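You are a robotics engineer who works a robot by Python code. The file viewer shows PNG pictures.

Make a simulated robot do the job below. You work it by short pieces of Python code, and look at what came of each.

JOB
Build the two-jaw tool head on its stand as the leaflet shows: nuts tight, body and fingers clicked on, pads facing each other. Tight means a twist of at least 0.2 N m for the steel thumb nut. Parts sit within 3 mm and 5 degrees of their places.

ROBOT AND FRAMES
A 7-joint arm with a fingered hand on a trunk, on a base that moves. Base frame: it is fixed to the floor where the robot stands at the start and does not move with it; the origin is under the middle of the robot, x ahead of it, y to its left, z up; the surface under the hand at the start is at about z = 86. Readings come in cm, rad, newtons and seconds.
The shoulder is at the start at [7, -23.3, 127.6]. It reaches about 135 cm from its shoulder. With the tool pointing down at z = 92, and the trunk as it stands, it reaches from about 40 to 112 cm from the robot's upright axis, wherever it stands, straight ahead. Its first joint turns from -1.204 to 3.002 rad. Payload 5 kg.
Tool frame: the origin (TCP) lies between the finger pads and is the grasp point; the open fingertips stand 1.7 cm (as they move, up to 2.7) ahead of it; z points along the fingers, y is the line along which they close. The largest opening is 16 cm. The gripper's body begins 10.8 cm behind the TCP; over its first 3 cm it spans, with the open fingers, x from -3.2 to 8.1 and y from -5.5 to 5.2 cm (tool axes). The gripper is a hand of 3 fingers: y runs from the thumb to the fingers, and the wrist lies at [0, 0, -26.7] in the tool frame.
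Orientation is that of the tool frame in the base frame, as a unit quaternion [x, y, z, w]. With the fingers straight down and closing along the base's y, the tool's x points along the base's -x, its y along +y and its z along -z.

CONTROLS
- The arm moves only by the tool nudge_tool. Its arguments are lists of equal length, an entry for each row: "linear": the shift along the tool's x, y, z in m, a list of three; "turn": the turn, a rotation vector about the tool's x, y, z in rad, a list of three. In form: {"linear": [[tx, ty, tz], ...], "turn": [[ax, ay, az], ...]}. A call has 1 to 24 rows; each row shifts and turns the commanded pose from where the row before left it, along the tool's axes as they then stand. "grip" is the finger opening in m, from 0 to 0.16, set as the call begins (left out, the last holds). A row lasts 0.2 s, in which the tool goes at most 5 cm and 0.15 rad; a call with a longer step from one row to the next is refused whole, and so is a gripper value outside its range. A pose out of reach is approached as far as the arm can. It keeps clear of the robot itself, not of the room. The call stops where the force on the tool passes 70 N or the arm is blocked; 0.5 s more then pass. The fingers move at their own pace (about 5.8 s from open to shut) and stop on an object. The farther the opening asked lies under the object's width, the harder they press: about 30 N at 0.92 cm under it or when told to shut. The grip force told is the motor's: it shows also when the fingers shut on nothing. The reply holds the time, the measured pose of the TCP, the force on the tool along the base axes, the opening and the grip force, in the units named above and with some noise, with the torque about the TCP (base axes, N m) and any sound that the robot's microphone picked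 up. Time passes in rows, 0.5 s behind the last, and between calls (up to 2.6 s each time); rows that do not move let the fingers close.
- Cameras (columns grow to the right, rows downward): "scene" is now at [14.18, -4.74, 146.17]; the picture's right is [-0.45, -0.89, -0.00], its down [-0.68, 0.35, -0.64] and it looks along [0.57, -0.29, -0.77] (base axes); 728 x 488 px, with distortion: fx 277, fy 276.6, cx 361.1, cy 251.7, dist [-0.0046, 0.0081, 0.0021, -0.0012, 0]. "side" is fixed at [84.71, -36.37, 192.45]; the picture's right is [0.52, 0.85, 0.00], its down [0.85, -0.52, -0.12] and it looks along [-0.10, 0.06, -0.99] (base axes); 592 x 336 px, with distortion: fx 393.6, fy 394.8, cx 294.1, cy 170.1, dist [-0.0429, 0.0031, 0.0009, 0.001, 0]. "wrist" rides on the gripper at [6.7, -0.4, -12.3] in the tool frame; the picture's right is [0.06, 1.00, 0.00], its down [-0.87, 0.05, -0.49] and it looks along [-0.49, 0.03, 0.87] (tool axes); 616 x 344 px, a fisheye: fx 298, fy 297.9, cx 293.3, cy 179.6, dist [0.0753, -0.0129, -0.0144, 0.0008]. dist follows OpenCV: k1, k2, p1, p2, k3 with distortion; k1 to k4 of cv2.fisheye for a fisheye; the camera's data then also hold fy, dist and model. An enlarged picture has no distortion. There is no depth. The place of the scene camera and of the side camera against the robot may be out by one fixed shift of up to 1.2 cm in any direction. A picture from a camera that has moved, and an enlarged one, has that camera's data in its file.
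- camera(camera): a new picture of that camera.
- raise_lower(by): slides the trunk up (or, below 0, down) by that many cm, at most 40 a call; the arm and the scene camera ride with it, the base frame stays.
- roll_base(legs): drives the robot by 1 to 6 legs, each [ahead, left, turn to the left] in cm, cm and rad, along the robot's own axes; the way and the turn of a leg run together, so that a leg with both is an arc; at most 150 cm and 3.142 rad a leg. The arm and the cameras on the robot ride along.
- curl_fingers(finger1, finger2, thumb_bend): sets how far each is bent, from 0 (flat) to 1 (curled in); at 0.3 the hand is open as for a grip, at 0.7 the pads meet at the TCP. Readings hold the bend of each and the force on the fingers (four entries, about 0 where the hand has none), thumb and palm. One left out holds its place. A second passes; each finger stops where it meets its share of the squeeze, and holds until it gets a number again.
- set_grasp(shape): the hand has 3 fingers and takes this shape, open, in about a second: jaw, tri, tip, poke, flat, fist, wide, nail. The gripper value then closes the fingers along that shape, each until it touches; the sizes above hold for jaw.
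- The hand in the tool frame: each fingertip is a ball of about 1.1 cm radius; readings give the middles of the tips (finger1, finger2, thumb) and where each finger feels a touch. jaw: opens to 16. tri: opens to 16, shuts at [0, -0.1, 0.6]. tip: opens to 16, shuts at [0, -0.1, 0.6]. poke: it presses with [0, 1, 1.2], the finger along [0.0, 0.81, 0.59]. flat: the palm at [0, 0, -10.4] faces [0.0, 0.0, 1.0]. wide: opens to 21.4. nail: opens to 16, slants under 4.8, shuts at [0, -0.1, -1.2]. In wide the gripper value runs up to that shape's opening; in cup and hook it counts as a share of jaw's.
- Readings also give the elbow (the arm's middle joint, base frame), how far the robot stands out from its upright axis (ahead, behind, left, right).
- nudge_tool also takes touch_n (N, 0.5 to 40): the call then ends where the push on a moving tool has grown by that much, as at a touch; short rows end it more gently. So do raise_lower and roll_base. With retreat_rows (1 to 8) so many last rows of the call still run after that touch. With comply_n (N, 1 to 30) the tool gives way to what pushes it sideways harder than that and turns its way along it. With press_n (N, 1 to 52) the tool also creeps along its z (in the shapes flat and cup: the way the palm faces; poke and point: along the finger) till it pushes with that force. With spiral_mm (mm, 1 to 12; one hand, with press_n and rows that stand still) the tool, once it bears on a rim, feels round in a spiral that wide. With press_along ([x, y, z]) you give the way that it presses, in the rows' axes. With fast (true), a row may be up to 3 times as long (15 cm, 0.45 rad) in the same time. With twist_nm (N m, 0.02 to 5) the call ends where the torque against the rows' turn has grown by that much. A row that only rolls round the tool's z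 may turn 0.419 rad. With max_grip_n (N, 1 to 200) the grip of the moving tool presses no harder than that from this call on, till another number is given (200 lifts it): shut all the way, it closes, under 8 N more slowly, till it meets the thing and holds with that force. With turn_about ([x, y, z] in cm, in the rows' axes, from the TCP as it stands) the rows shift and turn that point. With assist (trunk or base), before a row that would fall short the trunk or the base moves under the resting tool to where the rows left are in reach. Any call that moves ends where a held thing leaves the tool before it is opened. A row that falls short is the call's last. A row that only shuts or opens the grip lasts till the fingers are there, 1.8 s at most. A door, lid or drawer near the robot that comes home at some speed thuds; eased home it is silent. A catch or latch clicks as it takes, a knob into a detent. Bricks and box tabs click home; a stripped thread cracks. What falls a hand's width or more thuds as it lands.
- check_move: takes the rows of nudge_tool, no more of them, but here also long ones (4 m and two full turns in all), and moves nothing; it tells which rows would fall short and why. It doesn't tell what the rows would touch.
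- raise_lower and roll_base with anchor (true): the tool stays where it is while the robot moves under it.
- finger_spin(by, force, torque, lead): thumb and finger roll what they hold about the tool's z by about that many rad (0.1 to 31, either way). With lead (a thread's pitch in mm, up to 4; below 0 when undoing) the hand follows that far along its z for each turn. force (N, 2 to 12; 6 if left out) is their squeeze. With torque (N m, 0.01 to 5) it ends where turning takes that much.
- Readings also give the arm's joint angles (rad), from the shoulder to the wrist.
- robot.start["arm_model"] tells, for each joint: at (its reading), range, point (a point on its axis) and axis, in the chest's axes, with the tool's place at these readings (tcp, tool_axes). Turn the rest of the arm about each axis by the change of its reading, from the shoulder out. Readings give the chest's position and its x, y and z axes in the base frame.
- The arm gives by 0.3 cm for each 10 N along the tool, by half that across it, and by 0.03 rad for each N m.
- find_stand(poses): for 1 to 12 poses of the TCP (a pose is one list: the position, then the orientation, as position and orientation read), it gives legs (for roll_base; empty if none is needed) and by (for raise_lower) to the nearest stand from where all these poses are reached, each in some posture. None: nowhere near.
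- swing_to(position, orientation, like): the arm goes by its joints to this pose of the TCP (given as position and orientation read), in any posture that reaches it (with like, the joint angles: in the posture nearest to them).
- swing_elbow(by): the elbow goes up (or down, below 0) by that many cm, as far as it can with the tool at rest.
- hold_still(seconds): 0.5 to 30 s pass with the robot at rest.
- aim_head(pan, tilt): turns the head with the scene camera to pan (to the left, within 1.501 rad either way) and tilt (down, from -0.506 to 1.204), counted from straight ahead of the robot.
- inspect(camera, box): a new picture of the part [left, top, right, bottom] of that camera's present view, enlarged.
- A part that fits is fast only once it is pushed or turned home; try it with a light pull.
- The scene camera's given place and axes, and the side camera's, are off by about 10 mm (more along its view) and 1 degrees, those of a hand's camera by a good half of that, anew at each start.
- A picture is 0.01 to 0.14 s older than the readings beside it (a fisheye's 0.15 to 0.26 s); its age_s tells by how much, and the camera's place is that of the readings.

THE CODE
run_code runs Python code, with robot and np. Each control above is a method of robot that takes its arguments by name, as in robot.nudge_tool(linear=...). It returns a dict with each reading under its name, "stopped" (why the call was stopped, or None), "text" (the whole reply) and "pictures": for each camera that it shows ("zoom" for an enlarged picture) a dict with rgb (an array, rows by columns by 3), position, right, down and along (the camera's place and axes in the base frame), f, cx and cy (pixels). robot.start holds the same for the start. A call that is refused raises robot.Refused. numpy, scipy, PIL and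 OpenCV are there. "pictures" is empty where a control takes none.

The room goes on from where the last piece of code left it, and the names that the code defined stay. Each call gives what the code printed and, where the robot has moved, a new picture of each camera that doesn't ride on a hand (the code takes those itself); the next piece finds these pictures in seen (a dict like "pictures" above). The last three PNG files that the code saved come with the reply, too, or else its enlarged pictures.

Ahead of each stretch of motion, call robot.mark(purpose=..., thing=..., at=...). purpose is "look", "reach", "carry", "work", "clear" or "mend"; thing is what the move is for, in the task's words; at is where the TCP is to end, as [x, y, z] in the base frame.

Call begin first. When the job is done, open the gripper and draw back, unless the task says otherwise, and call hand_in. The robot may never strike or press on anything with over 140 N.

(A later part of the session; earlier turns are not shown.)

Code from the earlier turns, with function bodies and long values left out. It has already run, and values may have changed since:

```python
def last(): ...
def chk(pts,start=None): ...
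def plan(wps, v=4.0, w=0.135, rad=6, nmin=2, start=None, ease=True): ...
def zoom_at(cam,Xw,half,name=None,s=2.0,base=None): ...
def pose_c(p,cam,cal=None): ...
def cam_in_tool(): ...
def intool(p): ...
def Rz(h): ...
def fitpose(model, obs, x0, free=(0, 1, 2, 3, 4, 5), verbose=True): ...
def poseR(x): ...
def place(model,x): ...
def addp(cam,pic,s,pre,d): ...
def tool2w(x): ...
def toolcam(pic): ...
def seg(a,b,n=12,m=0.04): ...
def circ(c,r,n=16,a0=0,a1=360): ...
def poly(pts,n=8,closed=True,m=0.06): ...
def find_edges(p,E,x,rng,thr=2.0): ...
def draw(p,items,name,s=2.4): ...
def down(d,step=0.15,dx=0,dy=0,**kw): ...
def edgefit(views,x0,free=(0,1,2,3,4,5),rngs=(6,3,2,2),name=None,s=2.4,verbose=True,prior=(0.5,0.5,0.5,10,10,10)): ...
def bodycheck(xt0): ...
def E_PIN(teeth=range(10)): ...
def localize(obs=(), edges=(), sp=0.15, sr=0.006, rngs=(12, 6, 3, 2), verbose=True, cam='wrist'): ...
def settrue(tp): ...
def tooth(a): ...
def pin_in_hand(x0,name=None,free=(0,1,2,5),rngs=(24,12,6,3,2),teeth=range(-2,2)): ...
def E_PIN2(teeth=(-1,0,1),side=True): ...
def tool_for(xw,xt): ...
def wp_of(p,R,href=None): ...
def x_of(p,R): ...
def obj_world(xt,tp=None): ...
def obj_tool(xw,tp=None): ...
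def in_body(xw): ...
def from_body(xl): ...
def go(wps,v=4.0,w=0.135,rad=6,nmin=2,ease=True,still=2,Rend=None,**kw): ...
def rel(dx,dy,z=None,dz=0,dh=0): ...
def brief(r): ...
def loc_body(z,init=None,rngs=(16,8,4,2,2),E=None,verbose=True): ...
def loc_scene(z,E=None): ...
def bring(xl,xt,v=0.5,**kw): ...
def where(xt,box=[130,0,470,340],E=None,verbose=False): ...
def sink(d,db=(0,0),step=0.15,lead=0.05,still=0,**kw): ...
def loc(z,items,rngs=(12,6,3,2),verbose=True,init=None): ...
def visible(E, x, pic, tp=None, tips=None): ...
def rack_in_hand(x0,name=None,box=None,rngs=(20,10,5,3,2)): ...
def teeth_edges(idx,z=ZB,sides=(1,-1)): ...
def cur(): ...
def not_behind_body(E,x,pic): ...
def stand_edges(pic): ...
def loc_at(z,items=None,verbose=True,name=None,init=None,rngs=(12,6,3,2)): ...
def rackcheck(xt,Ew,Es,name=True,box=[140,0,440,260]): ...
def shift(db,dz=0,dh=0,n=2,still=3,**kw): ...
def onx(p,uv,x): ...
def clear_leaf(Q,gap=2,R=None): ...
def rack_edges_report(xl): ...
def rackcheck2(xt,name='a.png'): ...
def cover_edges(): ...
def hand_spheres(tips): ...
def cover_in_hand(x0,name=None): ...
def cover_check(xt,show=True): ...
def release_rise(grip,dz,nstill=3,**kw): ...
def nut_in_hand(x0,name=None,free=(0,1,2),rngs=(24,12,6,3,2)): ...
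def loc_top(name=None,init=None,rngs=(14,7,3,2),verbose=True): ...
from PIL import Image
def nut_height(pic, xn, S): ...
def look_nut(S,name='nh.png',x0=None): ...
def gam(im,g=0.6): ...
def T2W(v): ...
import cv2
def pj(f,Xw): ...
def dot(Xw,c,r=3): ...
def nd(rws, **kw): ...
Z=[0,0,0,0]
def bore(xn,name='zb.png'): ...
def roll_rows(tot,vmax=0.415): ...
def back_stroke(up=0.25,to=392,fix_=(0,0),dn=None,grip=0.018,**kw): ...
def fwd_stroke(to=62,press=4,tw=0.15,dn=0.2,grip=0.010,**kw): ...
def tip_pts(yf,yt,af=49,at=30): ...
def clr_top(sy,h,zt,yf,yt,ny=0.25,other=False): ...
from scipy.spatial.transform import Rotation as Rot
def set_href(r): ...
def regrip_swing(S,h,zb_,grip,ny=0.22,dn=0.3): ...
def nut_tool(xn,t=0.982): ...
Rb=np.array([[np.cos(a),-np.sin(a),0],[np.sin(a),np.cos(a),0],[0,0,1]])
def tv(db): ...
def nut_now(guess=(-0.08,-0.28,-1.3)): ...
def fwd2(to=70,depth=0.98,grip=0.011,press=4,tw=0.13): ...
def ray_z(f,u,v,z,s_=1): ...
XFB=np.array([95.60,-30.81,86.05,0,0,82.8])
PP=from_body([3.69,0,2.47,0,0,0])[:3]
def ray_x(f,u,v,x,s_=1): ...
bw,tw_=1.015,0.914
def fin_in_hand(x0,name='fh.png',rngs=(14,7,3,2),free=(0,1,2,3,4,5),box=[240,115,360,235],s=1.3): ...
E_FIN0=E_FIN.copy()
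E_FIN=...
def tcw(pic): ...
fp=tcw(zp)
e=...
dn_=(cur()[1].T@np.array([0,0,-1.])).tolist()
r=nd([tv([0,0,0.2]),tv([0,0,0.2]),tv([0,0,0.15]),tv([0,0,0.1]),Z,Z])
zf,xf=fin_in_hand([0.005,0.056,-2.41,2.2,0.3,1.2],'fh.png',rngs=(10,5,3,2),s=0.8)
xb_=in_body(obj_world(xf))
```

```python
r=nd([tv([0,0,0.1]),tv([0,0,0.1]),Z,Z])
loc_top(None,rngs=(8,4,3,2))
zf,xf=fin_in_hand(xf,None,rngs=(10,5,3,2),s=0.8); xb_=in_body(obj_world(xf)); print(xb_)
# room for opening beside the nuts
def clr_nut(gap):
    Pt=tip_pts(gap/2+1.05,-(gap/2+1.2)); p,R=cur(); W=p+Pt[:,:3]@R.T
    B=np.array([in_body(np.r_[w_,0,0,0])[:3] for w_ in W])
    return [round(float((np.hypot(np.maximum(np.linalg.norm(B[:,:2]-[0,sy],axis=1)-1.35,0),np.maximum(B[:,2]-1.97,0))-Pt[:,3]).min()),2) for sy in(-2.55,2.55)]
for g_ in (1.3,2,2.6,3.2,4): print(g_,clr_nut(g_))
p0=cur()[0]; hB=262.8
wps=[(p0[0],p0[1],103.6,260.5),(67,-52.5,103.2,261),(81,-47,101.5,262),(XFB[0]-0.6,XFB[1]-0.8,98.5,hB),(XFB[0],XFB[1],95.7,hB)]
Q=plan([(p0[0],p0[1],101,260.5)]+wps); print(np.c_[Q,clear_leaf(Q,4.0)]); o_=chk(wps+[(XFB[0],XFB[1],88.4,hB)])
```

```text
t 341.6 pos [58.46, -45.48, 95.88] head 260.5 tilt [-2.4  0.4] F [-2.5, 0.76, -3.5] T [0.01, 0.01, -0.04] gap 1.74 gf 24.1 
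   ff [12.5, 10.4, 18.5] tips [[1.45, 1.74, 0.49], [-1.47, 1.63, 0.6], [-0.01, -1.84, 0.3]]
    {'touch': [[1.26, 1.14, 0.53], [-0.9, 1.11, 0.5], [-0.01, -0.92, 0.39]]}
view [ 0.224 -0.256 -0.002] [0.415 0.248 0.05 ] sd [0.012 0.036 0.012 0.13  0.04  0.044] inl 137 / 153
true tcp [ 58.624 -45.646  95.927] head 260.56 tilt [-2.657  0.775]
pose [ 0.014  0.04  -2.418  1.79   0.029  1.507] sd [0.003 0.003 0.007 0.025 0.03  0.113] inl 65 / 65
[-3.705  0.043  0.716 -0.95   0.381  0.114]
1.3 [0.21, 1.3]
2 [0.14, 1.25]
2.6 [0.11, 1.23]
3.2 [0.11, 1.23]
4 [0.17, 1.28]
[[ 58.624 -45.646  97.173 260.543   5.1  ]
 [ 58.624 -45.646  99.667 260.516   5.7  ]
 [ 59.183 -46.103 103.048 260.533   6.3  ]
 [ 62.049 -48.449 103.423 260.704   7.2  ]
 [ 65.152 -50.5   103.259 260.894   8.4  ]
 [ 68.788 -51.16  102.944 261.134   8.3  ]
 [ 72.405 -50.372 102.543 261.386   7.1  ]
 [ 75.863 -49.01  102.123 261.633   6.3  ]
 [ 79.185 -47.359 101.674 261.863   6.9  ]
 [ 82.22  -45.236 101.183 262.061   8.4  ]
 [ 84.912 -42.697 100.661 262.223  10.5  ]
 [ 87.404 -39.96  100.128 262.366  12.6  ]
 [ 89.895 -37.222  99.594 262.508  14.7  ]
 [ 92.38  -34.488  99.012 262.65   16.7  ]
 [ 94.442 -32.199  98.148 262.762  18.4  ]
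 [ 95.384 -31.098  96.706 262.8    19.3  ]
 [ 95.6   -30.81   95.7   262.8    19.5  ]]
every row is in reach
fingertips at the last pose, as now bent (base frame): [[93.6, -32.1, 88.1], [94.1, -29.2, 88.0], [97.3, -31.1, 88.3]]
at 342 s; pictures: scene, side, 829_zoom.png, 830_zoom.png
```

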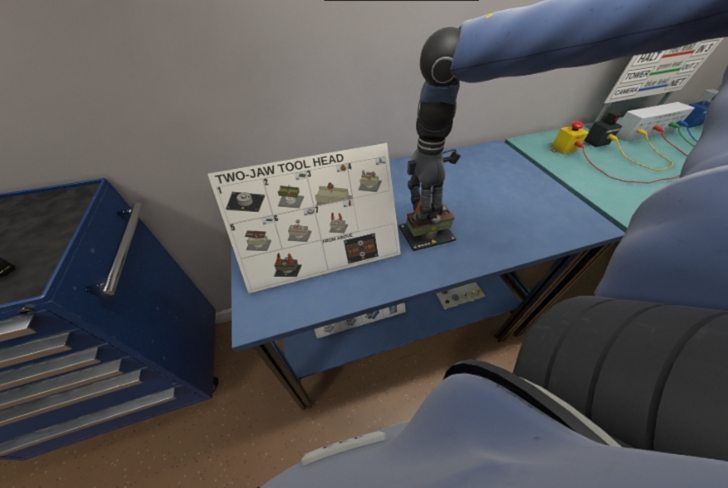

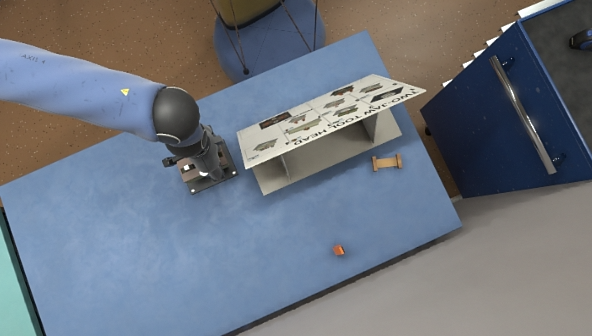

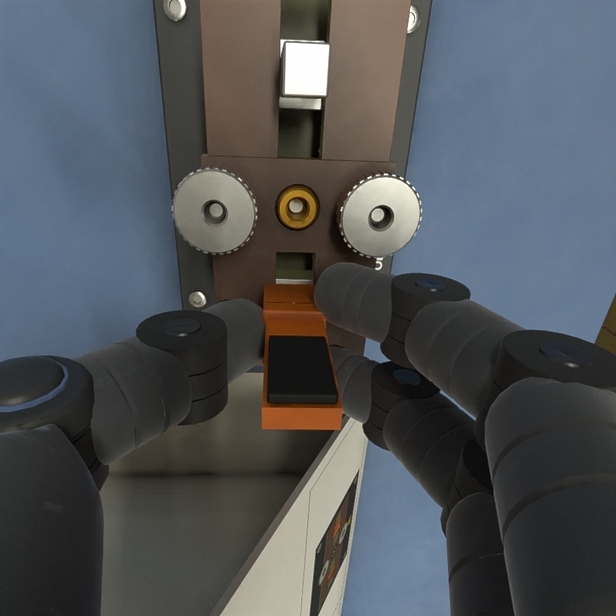

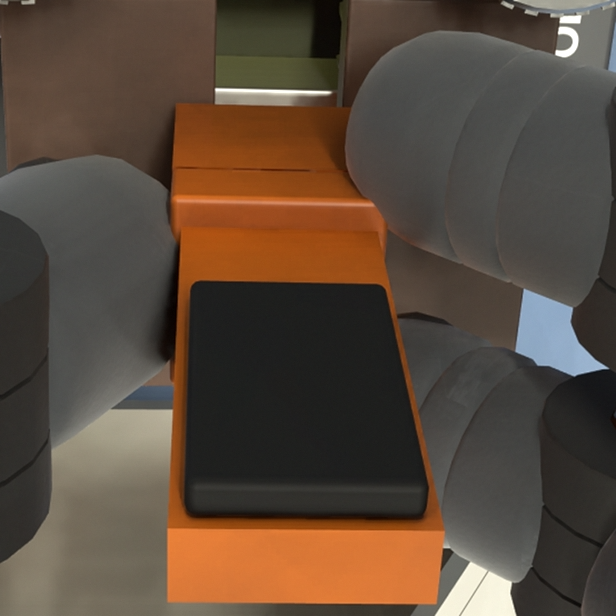

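```python
robot.mark(purpose='clear',thing='finger',at=[58.45,-45.5,101.5])
r=nd([Z,Z,tv([0,0,0.15]),tv([0,0,0.9]),tv([0.05,0,2.0]),tv([0.05,0,2.4])],grip=0.04)
if not r['stopped']:
    robot.mark(purpose='reach',thing='finger',at=[float(XFB[0]),float(XFB[1]),88.4])
    wps[0]=(p0[0],p0[1]-0.1,104.2,260.5)
    r=go(wps,still=3)
    E_KEEP=E_FIN; E_FIN=E_FIN0
    zf,xB_=fin_in_hand([0,0,-9.8,0,0,0],'fh.png',rngs=(40,20,10,4,2),box=[250,90,330,170],s=1); print(xB_)
    zz=zoom_at('scene',(58,-48,95),(33,22),name='sc.png',s=1.1)
```

```text
t 344.5 pos [58.41, -45.71, 101.56] head 260.3 tilt [-2.3  0.4] F [0.3, -0.5, -0.5] T [0.04, 0.04, -0.01] gap 4.13 gf 0.0 
   ff [0.0, 0.0, 0.1] tips [[1.46, 2.95, 0.6], [-1.46, 3.06, 0.58], [0.0, -3.2, 0.37]]
rows 18
t 348.2 pos [95.39, -30.29, 95.5] head 262.9 tilt [-0.3 -0.4] F [0.38, -0.2, -0.22] T [0.03, 0.0, -0.01] gap 4.13 gf 0.2 
   ff [0.0, 0.0, 0.0] tips [[1.46, 2.95, 0.6], [-1.46, 3.06, 0.58], [0.0, -3.2, 0.37]]
pose [ -0.271   0.207 -10.141   0.809   1.44    0.651] sd [0.009 0.004 0.033 0.032 0.05  0.131] inl 39 / 59
[ -0.271   0.207 -10.141   0.809   1.44    0.651]
at 348 s; pictures: scene, side, fh.png, sc.png
```

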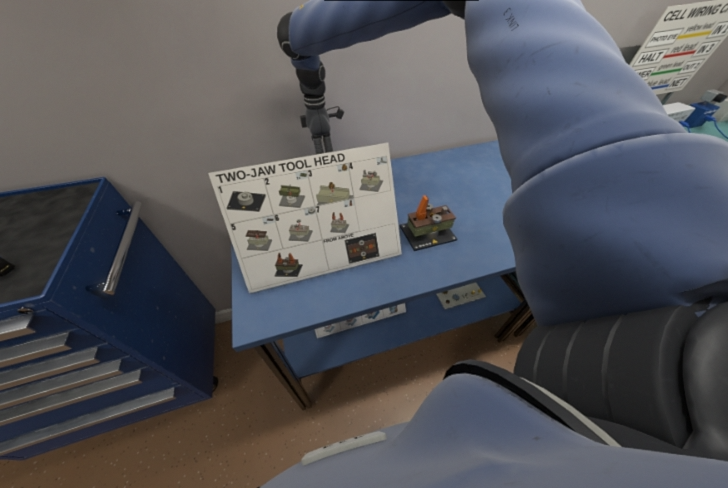

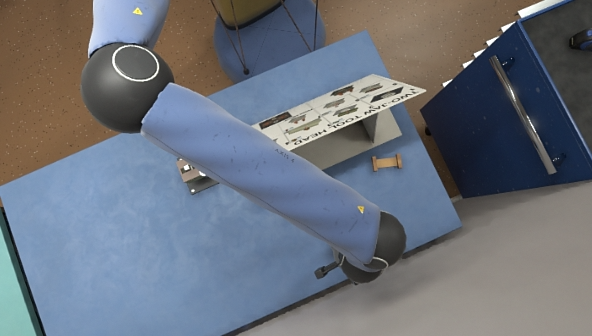

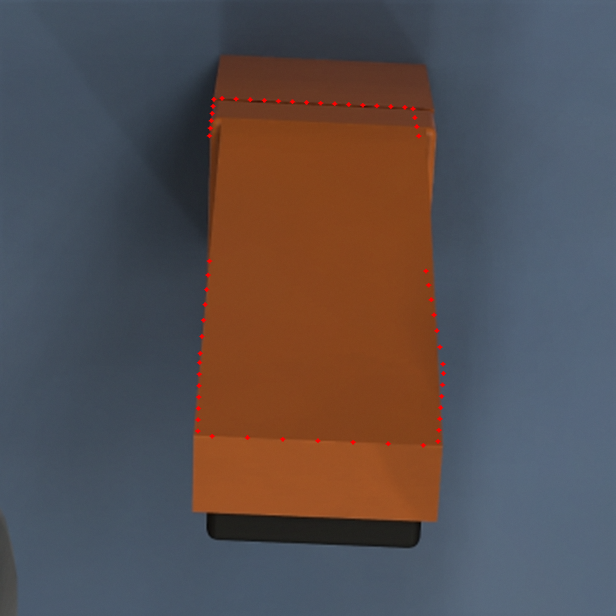

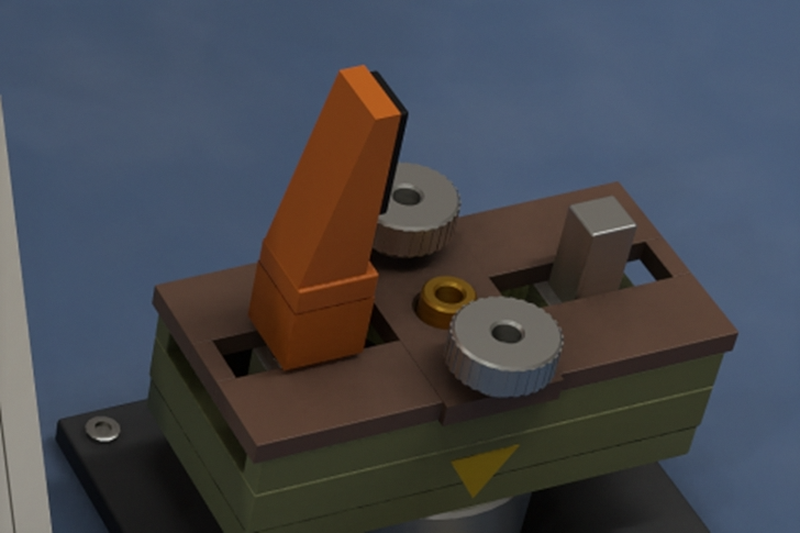

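```python
def bk(z): return 0.93+(-0.115-0.93)*(z-2.4)/4.6
topb=poly([(-0.115,tw_,7),(-0.115,-tw_,7),(-0.735,-tw_,7),(-0.735,tw_,7)],n=7)
E_BK0=np.vstack([topb,seg((bw,bw,0),(bw,-bw,0),14),seg((bw,bw,0),(bw,bw,1.6),6),seg((bw,-bw,0),(bw,-bw,1.6),6),
                 seg((bk(4.2),tw_,4.2),(bk(7),tw_,7),8),seg((bk(4.2),-tw_,4.2),(bk(7),-tw_,7),8)])
E_BK=np.vstack([topb,seg((bw,bw,0),(bw,-0.75,0),12),seg((bw,bw,0),(bw,bw,1.6),8),
                 seg((bk(4.6),tw_,4.6),(bk(7),tw_,7),8),seg((bk(3.6),-tw_,3.6),(bk(7),-tw_,7),10)])
tc=toolcam(zf); bt=np.array([ray_z(tc,u,v,-9.6) for u,v in[(220,55),(427,64.5)]]); print(bt)
E_FIN=E_BK0
zf,xB_=fin_in_hand([bt[:,0].mean()-bw,bt[:,1].mean(),-9.6,0,0,0.5],'fh.png',rngs=(14,8,4,2),box=[250,90,330,170],s=1); print(xB_)
```

```text
[[ 1.298  1.168 -9.6  ]
 [ 1.336 -0.873 -9.6  ]]
pose [ 0.308  0.139 -9.587  0.15   0.571  0.931] sd [0.003 0.003 0.013 0.031 0.03  0.101] inl 69 / 70
[ 0.308  0.139 -9.587  0.15   0.571  0.931]
at 348 s; pictures: fh.png
```

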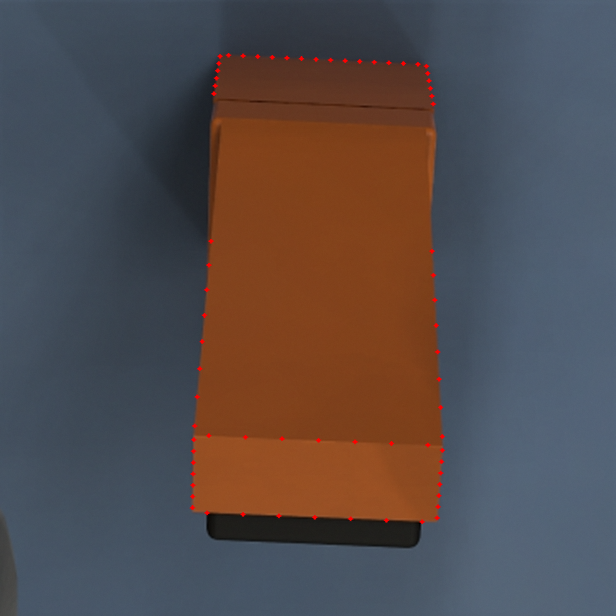

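```python
r=nd([[0.2,-0.1,0.8,0],[0.08,-0.04,1.7,0],[0,0,1.9,0],[0,0,1.5,0],[0,0,0.8,0],[0,0,0.3,0],Z,Z])
zf,xf=fin_in_hand([0.03,0,-2.5,0,0.4,0.9],rngs=(24,12,6,3,2),box=[235,120,365,250],s=1); print(xf)
if abs(xf[0])<0.35 and abs(xf[1])<0.35 and abs(xf[2]+2.5)<0.3:
    r=nd([[0.7*(xf[0]-0.02),0.7*(-xf[1]-0.02),0.7*(-xf[2]-2.44),0]]+[Z]*6,grip=0.010)
    E_FIN=E_BK
    zf,xf=fin_in_hand([0.01,0.06,-2.42,2.3,0.3,1.2],rngs=(24,12,6,3,2),box=[235,120,365,250],s=1); print(xf)
```

```text
t 349.9 pos [95.44, -30.85, 88.5] head 262.9 tilt [-0.3 -0.4] F [-0.19, 0.07, -0.16] T [-0.01, 0.01, 0.02] gap 4.13 gf 0.1 
   ff [0.1, 0.1, 0.1] tips [[1.46, 2.95, 0.6], [-1.46, 3.06, 0.58], [0.0, -3.2, 0.37]]
pose [ 0.035  0.025 -2.533  0.127  0.44   0.989] sd [0.003 0.004 0.007 0.04  0.038 0.129] inl 70 / 70
[ 0.035  0.025 -2.533  0.127  0.44   0.989]
t 352.6 pos [95.59, -30.76, 88.32] head 262.9 tilt [-0.3 -0.4] F [-0.02, 0.2, 1.28] T [-0.02, 0.02, -0.01] gap 1.39 gf 9.1 
   ff [7.8, 1.0, 7.2] tips [[1.56, 1.94, 0.53], [-1.48, 1.31, 0.54], [-0.03, -1.61, 0.3]]
    {'touch': [[1.32, 1.11, 0.54], [-0.64, 1.06, 0.49], [0.17, -0.6, 0.36]]}
pose [ 0.166 -0.221 -2.393  3.652  1.525 15.329] sd [0.003 0.003 0.006 0.036 0.035 0.129] inl 66 / 66
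[ 0.166 -0.221 -2.393  3.652  1.525 15.329]
at 353 s; pictures: scene, side, fh.png
```

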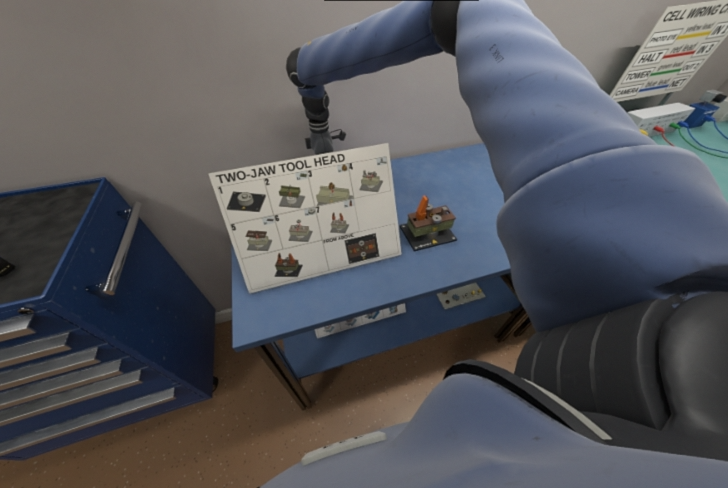

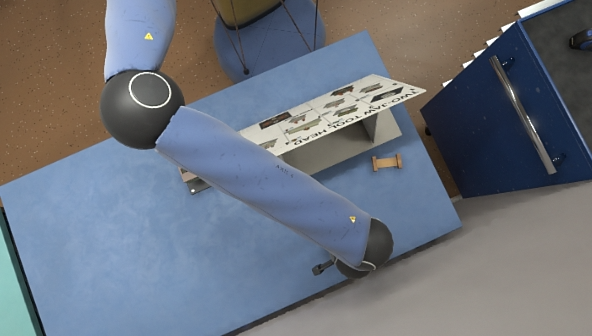

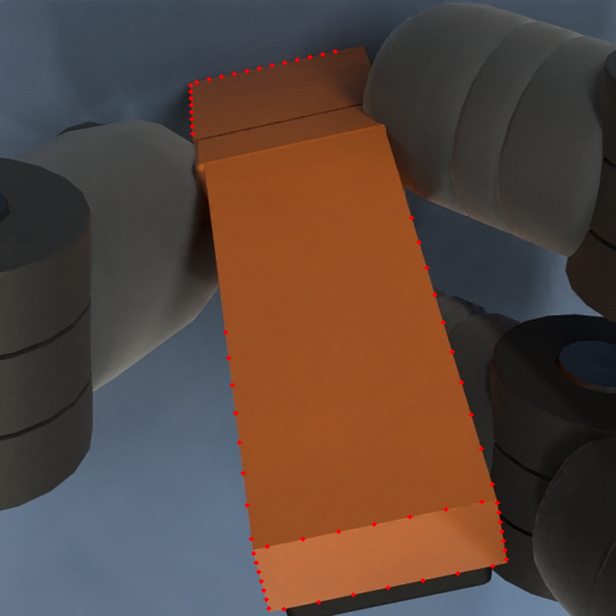

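```python
robot.mark(purpose='mend',thing='finger',at=[95.3,-30.9,88.35])
r=nd([Z,Z,Z,[0.15,0.24,0,-0.13],[0,0,0,-0.125],Z,Z,Z],grip=0.031)
E_FIN=E_BK0
zf,xf=fin_in_hand([0.02,0.03,-2.42,0.1,0.4,0.7],rngs=(24,12,6,3,2),box=[235,120,365,250],s=1); print(xf)
```

```text
t 355.2 pos [95.39, -30.9, 88.35] head 277.7 tilt [-0.2 -0.4] F [-0.01, 0.12, -0.01] T [0.02, 0.02, 0.03] gap 3.06 gf 0.0 
   ff [0.0, 0.0, 0.0] tips [[1.52, 2.59, 0.61], [-1.49, 2.6, 0.56], [0.01, -2.66, 0.56]]
pose [ 0.093 -0.161 -2.453  0.195  0.257 -1.007] sd [0.003 0.004 0.007 0.041 0.04  0.135] inl 70 / 70
[ 0.093 -0.161 -2.453  0.195  0.257 -1.007]
at 355 s; pictures: scene, side, fh.png
```

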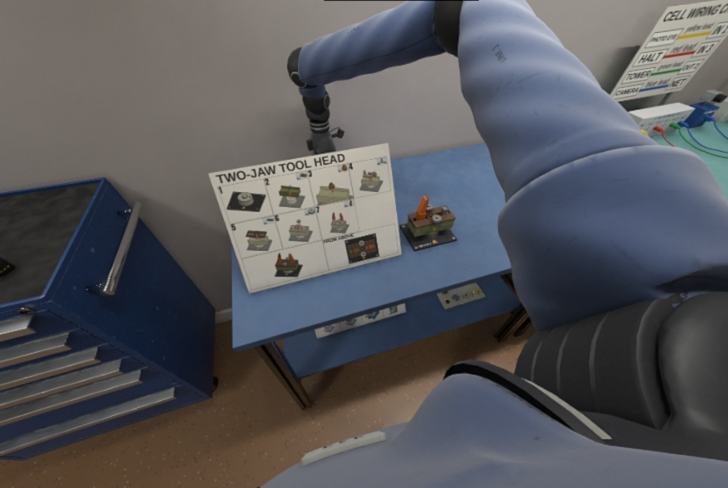

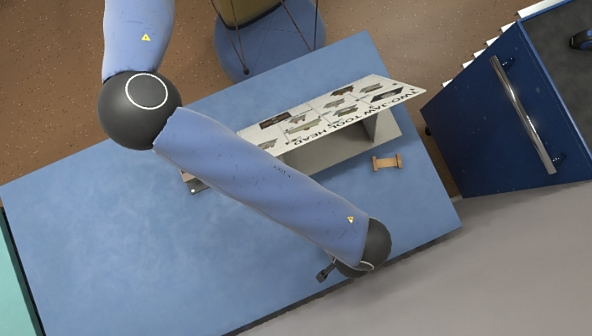

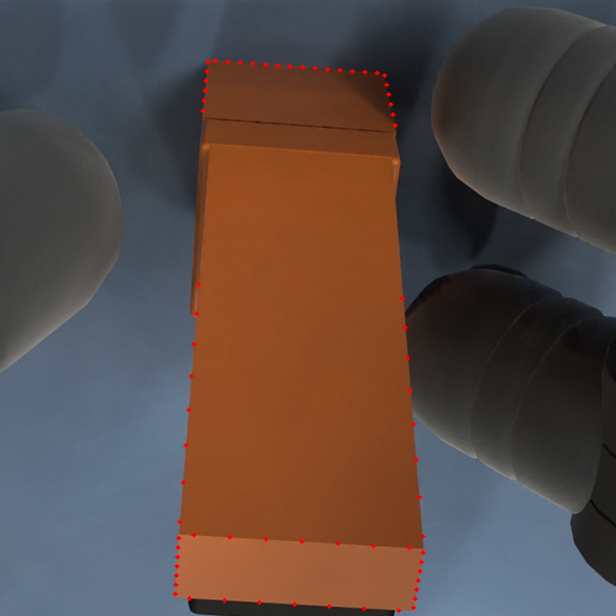

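```python
r=nd([[0.08,0.19,0,0],Z,Z],grip=0.0275)
zf,xf=fin_in_hand([0.02,0.03,-2.42,0.1,0.4,-1.0],None,rngs=(24,12,6,3,2),box=[235,120,365,250],s=1); print(xf)
if -0.12<xf[0]<0.07 and -0.06<xf[1]<0.2:
    r=nd([Z]*4,grip=0.010)
    E_FIN=E_BK
    zf,xf=fin_in_hand([0.01,0.06,-2.42,2.3,0.3,1.2],rngs=(24,12,6,3,2),box=[235,120,365,250],s=1); print(xf)
```

```text
t 356.0 pos [95.22, -31.02, 88.39] head 277.7 tilt [-0.2 -0.4] F [-0.08, 0.11, 0.13] T [-0.04, -0.01, -0.02] gap 2.85 gf 0.1 
   ff [0.0, 0.1, 0.0] tips [[1.54, 2.47, 0.55], [-1.47, 2.42, 0.58], [-0.06, -2.59, 0.53]]
pose [ 0.015  0.084 -2.494  0.168  0.272 -0.864] sd [0.003 0.004 0.007 0.04  0.039 0.131] inl 70 / 70
[ 0.015  0.084 -2.494  0.168  0.272 -0.864]
t 357.7 pos [95.21, -31.01, 88.39] head 277.7 tilt [-0.2 -0.4] F [0.01, 0.06, 0.17] T [0.01, -0.01, -0.02] gap 1.52 gf 13.2 
   ff [7.6, 5.5, 12.2] tips [[1.48, 1.7, 0.63], [-1.43, 1.55, 0.57], [0.08, -1.87, 0.41]]
    {'touch': [[1.09, 1.03, 0.57], [-0.93, 0.96, 0.58], [-0.04, -1.0, 0.42]]}
pose [ 0.022  0.082 -2.38   1.076  0.302  1.813] sd [0.003 0.004 0.008 0.041 0.04  0.154] inl 58 / 66
[ 0.022  0.082 -2.38   1.076  0.302  1.813]
at 358 s; pictures: scene, side, fh.png
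```

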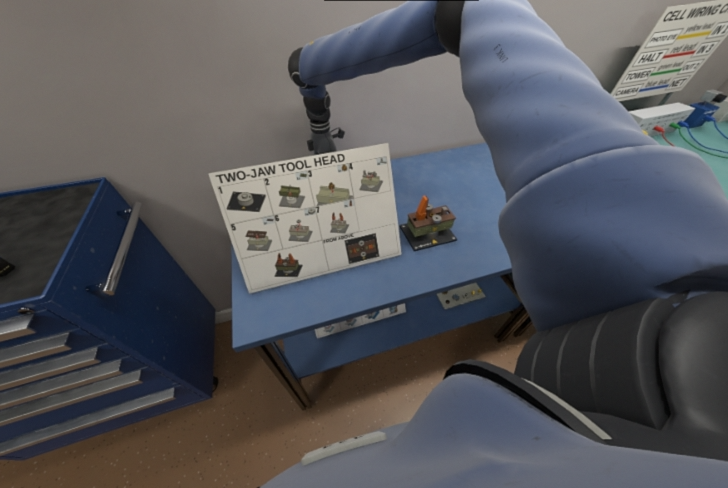

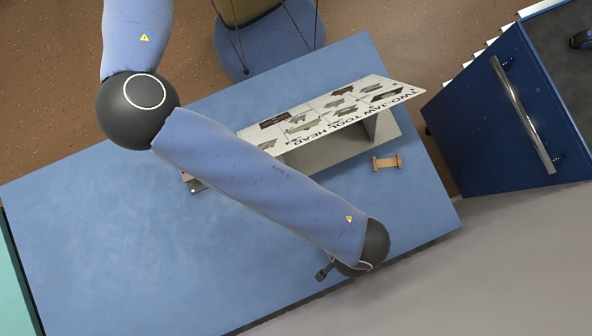

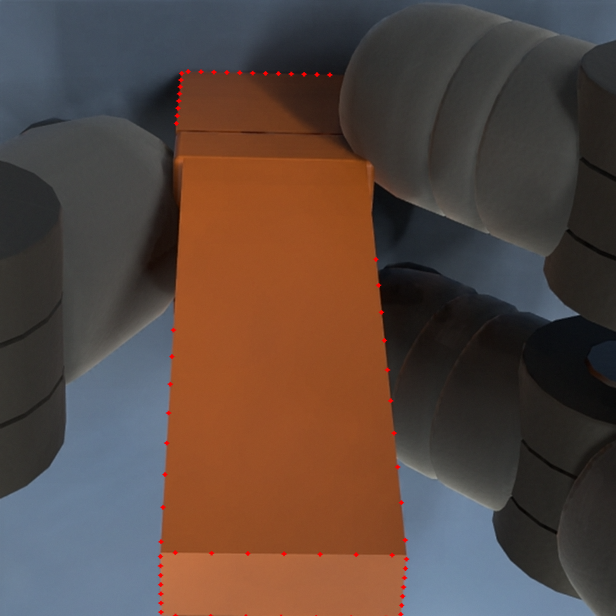

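```python
BOXF=[230,120,370,260]
robot.mark(purpose='carry',thing='finger',at=[float(PP[0])-0.3,float(PP[1]),96.1])
r=nd([[0,0,-0.3,0],[0,0,-0.7,0]])
zf,xf=fin_in_hand(xf,None,rngs=(10,5,3,2),box=BOXF); print(xf)
pt,Rt=tool_for(from_body([3.69,0,3.5,0,0,0]),xf); wt,tv_=wp_of(pt,Rt,262); p0=cur()[0]
wps=[(p0[0]-0.6,p0[1]-0.8,94,277),(81,-48.5,99.5,270),(67,-54,99.5,264),(wt[0]+0.7,wt[1]-0.1,99.5,wt[3]),tuple(wt)]
Q=plan(wps); cl=clear_leaf(Q,2.0); print(len(Q),cl.min())
if cl.min()>3 and abs(xf[5])<5 and min(r['finger forces'][:2])>3:
    r=go(wps,still=3,Rend=tv_)
    loc_top('lt.png',init=np.array([0.3,-0.1,-0.1,0,0,0.]),rngs=(8,5,3,2))
    zf,xf=fin_in_hand(xf,None,rngs=(10,5,3,2),box=BOXF); print(in_body(obj_world(xf)))
    zz=zoom_at('scene',(58,-50,96),(33,22),name='sc.png',s=1.1)
```

```text
t 358.7 pos [95.07, -30.94, 89.43] head 277.7 tilt [-0.2 -0.4] F [0.5, 0.7, 0.9] T [-0.01, -0.02, 0.0] gap 1.53 gf 11.7 
   ff [6.8, 5.0, 11.0] tips [[1.48, 1.7, 0.63], [-1.43, 1.55, 0.57], [0.08, -1.87, 0.41]]
    {'touch': [[1.11, 1.0, 0.61], [-0.95, 0.91, 0.58], [0.01, -1.06, 0.44]]}
pose [-0.002  0.097 -2.408  1.64   0.976  1.916] sd [0.004 0.004 0.008 0.044 0.043 0.153] inl 65 / 66
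[-0.002  0.097 -2.408  1.64   0.976  1.916]
15 7.5
rows 18
t 362.4 pos [57.36, -52.84, 98.42] head 260.0 tilt [-1.8 -0.2] F [-0.32, 0.06, -0.49] T [0.02, 0.01, 0.0] gap 1.58 gf 12.6 
   ff [7.5, 4.9, 11.1] tips [[1.48, 1.7, 0.63], [-1.43, 1.55, 0.57], [0.08, -1.87, 0.41]]
    {'touch': [[1.19, 1.02, 0.63], [-0.91, 0.97, 0.62], [0.0, -1.02, 0.38]]}
view [ 0.243  0.117 -0.062] [0.134 0.239 0.074] sd [0.025 0.034 0.035 0.119 0.063 0.064] inl 90 / 96
true tcp [ 57.542 -52.694  98.373] head 260.10 tilt [-2.042 -0.036]
pose [ 0.02   0.111 -2.383  1.773  0.271  2.334] sd [0.004 0.004 0.008 0.043 0.046 0.159] inl 66 / 66
[ 3.464  0.062  3.193 -0.236 -0.108  0.483]
at 362 s; pictures: scene, side, lt.png, sc.png
```

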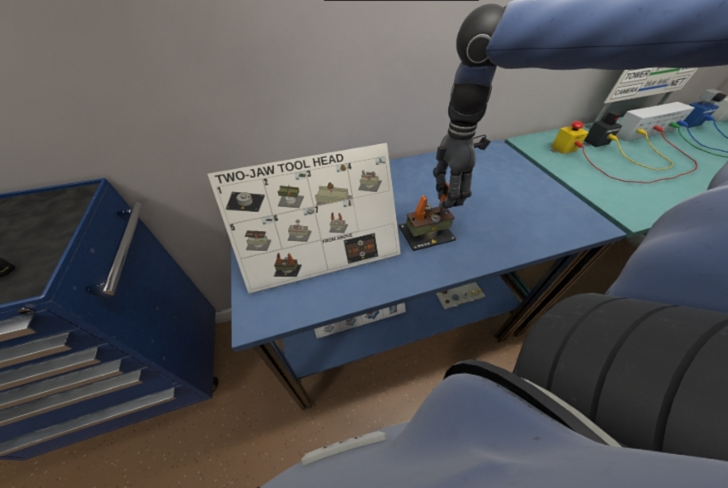

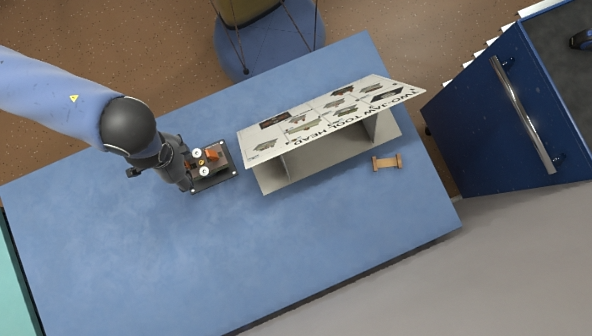

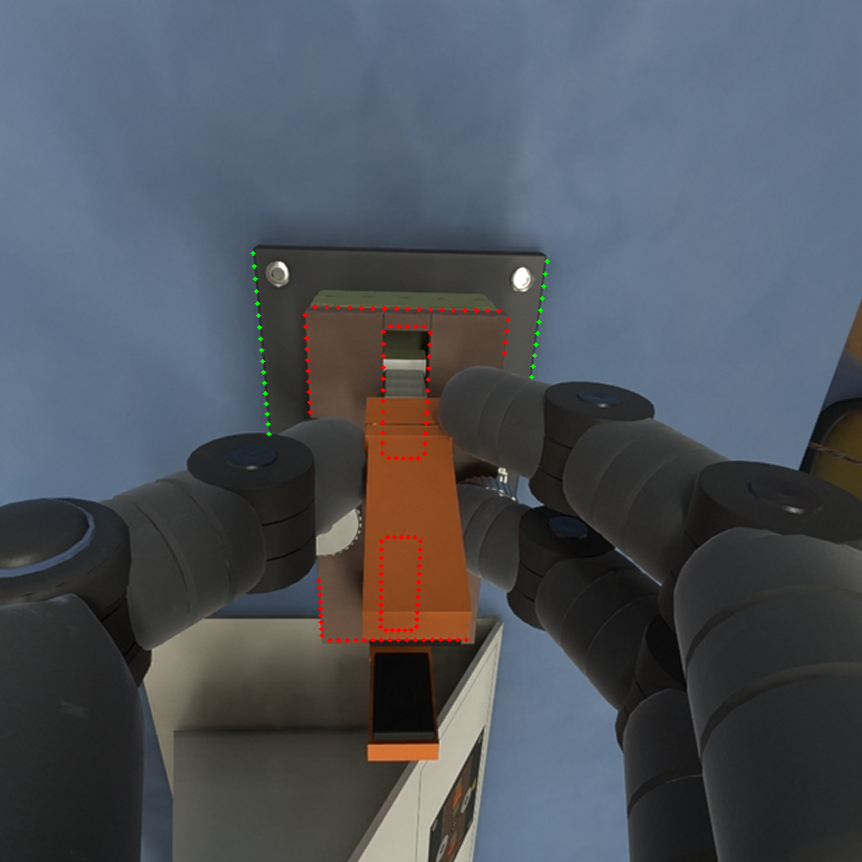

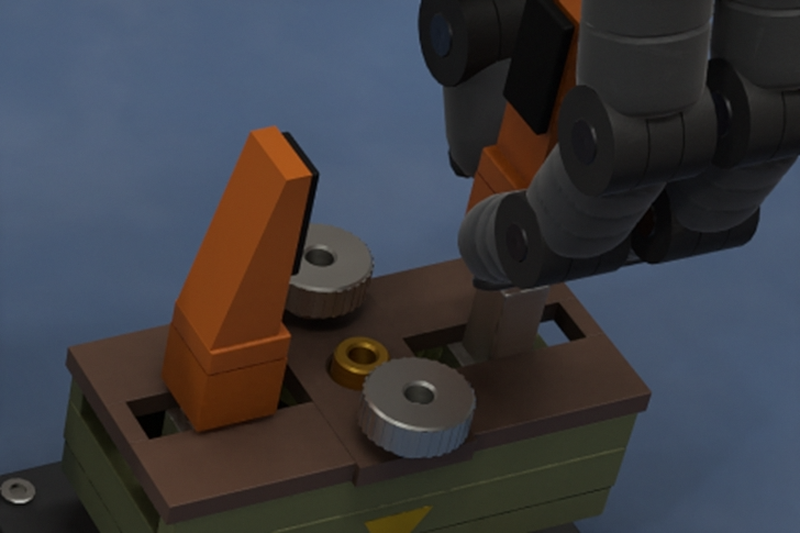

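```python
zp=robot.inspect(camera='wrist',box=[262,112,312,162])['pictures']['zoom']; fa=tcw(zp); s=1.3
im=cv2.resize(gam(zp['rgb'],0.7),None,fx=s,fy=s,interpolation=cv2.INTER_CUBIC)
for y_ in(-0.56,0,0.56):
    dot(from_body([3.69+0.56,y_,2.47,0,0,0])[:3],(255,0,255),2)
# the post's foot and the rack's end, as measured on the first post
ft_=ray_x({**fp,'position':in_body(np.r_[fp['position'],0,0,0])[:3],**{k:Rb.T@fp[k] for k in('right','down','along')}},400,230,-3.70+0.59,1.3); print(ft_)
for y_ in(-0.59,0,0.59): dot(from_body([3.69+0.59,y_,ft_[2],0,0,0])[:3],(255,255,0),2)
Image.fromarray(im[:560]).save('ov.png')
```

```text
[-3.11  -0.001 -0.089]
at 362 s; pictures: ov.png
```

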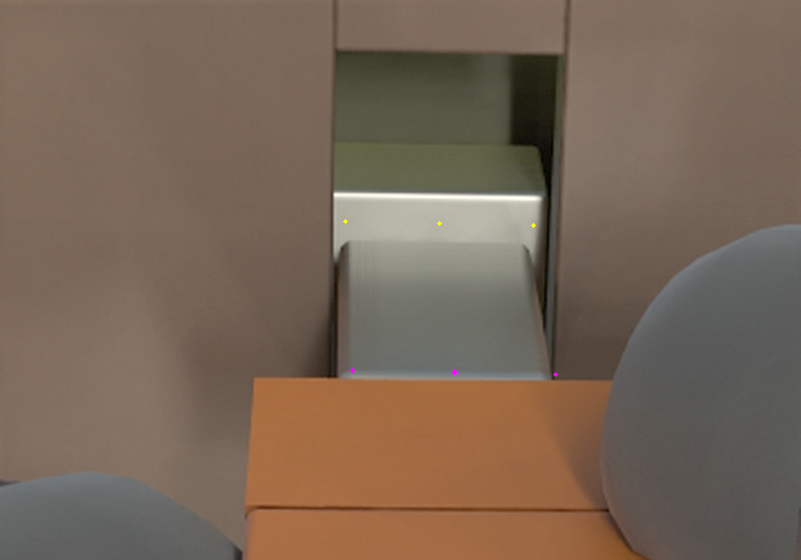

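```python
r=nd([tv([0.15,-0.01,-0.25]),tv([0,0,-0.15]),Z,Z])
loc_top(None,rngs=(8,4,3,2))
zf,xf=fin_in_hand(xf,None,rngs=(6,3,2),box=BOXF); xb_=in_body(obj_world(xf)); print(xb_)
e=np.array([3.64,0.05])-xb_[:2]; print(e)
if np.abs(e).max()<0.15:
    e=np.where(np.abs(e)>0.04,0.7*e,0); n_=int(round((xb_[2]-0.1-1.05)/0.15))
    r=nd([tv([e[0],e[1],-0.1])]+[tv([0,0,-0.15])]*n_,touch_n=3)
    loc_top(None,rngs=(8,4,3,2))
    zf,xf=fin_in_hand(xf,'fh.png',rngs=(10,5,3,2),s=1,box=BOXF); xb_=in_body(obj_world(xf)); print(xb_)
```

```text
t 363.3 pos [57.23, -52.9, 98.01] head 260.0 tilt [-1.8 -0.3] F [-0.03, -0.08, -0.26] T [0.02, -0.01, -0.01] gap 1.58 gf 13.3 
   ff [7.5, 5.0, 11.2] tips [[1.48, 1.7, 0.63], [-1.43, 1.55, 0.57], [0.08, -1.87, 0.41]]
    {'touch': [[1.12, 1.0, 0.57], [-0.9, 1.05, 0.61], [0.0, -1.01, 0.49]]}
view [ 0.347 -0.326 -0.053] [1.181 0.256 0.211] sd [0.026 0.033 0.036 0.121 0.065 0.064] inl 84 / 95
true tcp [ 57.496 -52.968  98.095] head 260.24 tilt [-2.074  0.844]
pose [ 0.02   0.109 -2.384  1.691  0.336  2.432] sd [0.003 0.004 0.007 0.042 0.042 0.152] inl 66 / 66
[ 3.705  0.046  2.915 -0.472  0.832  0.72 ]
[-0.065  0.004]
t 366.4 pos [57.3, -52.98, 96.2] head 260.0 tilt [-1.5 -0.5] F [-0.9, 0.4, 0.0] T [-0.01, 0.0, -0.01] gap 1.6 gf 13.5 
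   ff [7.7, 5.4, 10.5] tips [[1.48, 1.7, 0.63], [-1.43, 1.55, 0.57], [0.08, -1.87, 0.41]]
    {'touch': [[1.14, 0.93, 0.6], [-0.87, 1.09, 0.65], [-0.02, -1.0, 0.4]]}
view [0.401 0.324 0.025] [-0.55   0.473  0.074] sd [0.024 0.027 0.031 0.111 0.064 0.051] inl 85 / 91
true tcp [ 57.588 -52.777  96.16 ] head 260.11 tilt [-1.981 -1.071]
pose [ 0.002  0.077 -2.376  1.014  0.843  2.574] sd [0.003 0.004 0.007 0.04  0.039 0.146] inl 66 / 66
[ 3.562  0.094  0.989 -0.771 -0.529  0.713]
at 366 s; pictures: scene, side, fh.png
```

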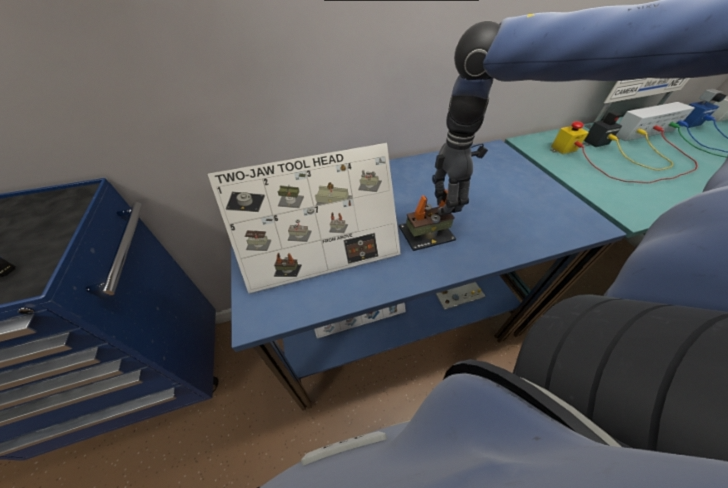

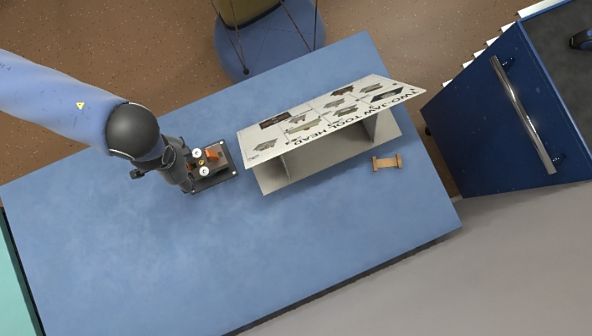

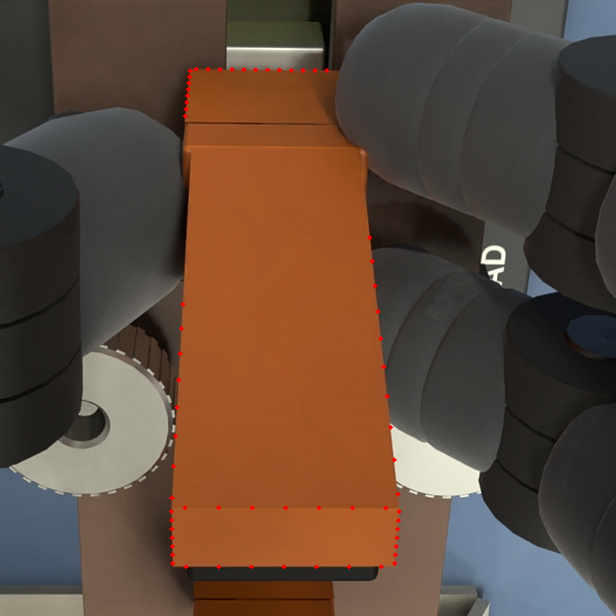

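```python
robot.mark(purpose='work',thing='finger',at=[57.3,-53.0,95.8])
Rq_=Rot.from_quat(last()['orientation']).as_matrix(); dn_=(Rq_.T@np.array([0,0,-1.])).tolist()
r=nd([Z]*7,press_n=14,press_along=dn_,grip=0.007)
print(r['wrist_force'],r.get('heard'))
loc_top(None,init=np.array([0.3,0.0,-0.05,0,0,0.]),rngs=(8,4,3,2))
zf,xf2=fin_in_hand(xf,'fh.png',rngs=(16,8,4,2),s=1,box=BOXF); xb_=in_body(obj_world(xf2)); print(xb_)
```

```text
t 368.7 pos [57.28, -52.91, 95.65] head 259.9 tilt [-1.5 -0.5] F [-2.54, 1.32, 13.33] T [-0.01, 0.07, -0.06] gap 1.56 gf 28.0 
   ff [19.1, 13.3, 27.8] tips [[1.48, 1.7, 0.63], [-1.46, 1.51, 0.51], [0.0, -1.74, 0.23]]
    {'touch': [[1.14, 0.99, 0.49], [-0.92, 1.06, 0.54], [0.05, -0.93, 0.42]], 'heard': 'snap'}
[-0.5, 0.1, 15.4] snap
view [0.435 0.268 0.04 ] [-0.591  0.479  0.133] sd [0.026 0.026 0.032 0.113 0.068 0.055] inl 83 / 90
true tcp [ 57.595 -52.771  95.621] head 260.01 tilt [-1.986 -1.112]
pose [ 0.201  0.009 -2.214  1.414 -0.713  3.036] sd [0.004 0.006 0.009 0.058 0.057 0.224] inl 57 / 66
[ 3.75   0.031  0.619 -0.422 -2.14   1.101]
at 369 s; pictures: scene, side, fh.png
```

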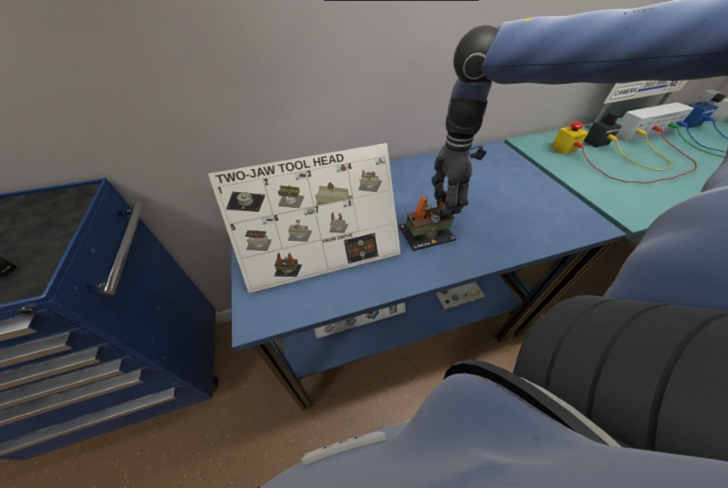

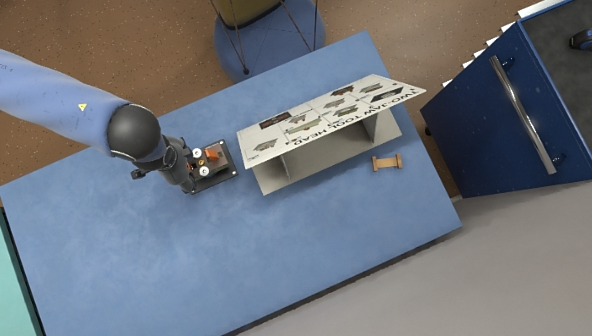

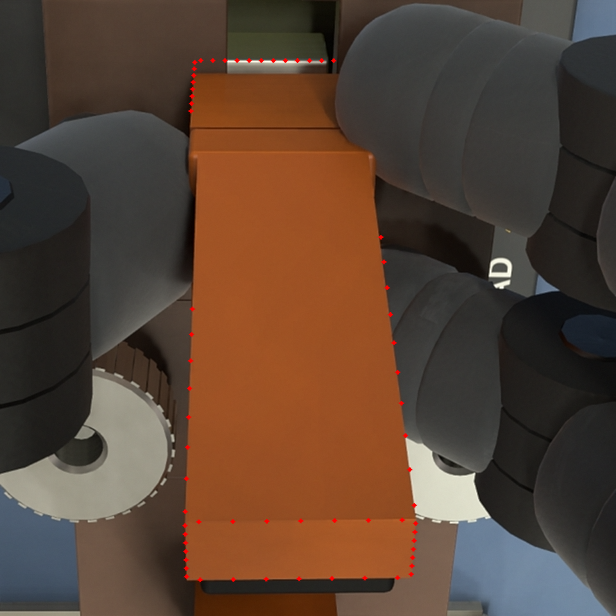

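```python
up_=lambda d:list(-d*np.array(dn_))+[0]
r=nd([up_(0.25),up_(0.25),up_(0.2),up_(0.12),up_(0.1),Z,Z,Z])
loc_top('lt.png',init=np.array([0.3,0.0,-0.05,0,0,0.]),rngs=(8,4,3,2))
zf,xf2=fin_in_hand([0.0,0.04,-2.37,1.3,0.6,2.8],None,rngs=(7,4,3,2),s=1,box=BOXF); xb_=in_body(obj_world(xf2)); print(xb_)
zz=zoom_at('scene',(58,-49,96),(33,22),name='sc.png',s=1.1)
zs=robot.inspect(camera='side',box=[175,143,239,179])['pictures']['zoom']; Image.fromarray(zs['rgb']).resize((1036,588),Image.LANCZOS).save('zs.png')
```

```text
t 370.6 pos [57.4, -52.98, 95.9] head 260.0 tilt [-1.6 -0.6] F [-1.08, 0.72, -4.71] T [0.01, 0.04, -0.04] gap 1.49 gf 25.5 
   ff [14.4, 10.9, 20.8] tips [[1.48, 1.7, 0.63], [-1.51, 1.53, 0.64], [0.03, -1.81, 0.38]]
    {'touch': [[1.06, 0.95, 0.56], [-0.91, 1.01, 0.63], [0.05, -0.88, 0.32]]}
view [ 0.285  0.287 -0.016] [-0.462  0.433  0.015] sd [0.026 0.027 0.032 0.113 0.066 0.054] inl 84 / 92
true tcp [ 57.588 -52.794  95.829] head 260.06 tilt [-2.029 -1.055]
pose [ 0.021  0.033 -2.372  1.032  0.767  3.231] sd [0.003 0.004 0.007 0.039 0.039 0.143] inl 66 / 66
[ 3.596  0.051  0.665 -0.805 -0.597  1.314]
at 371 s; pictures: scene, side, lt.png, sc.png, zs.png
```

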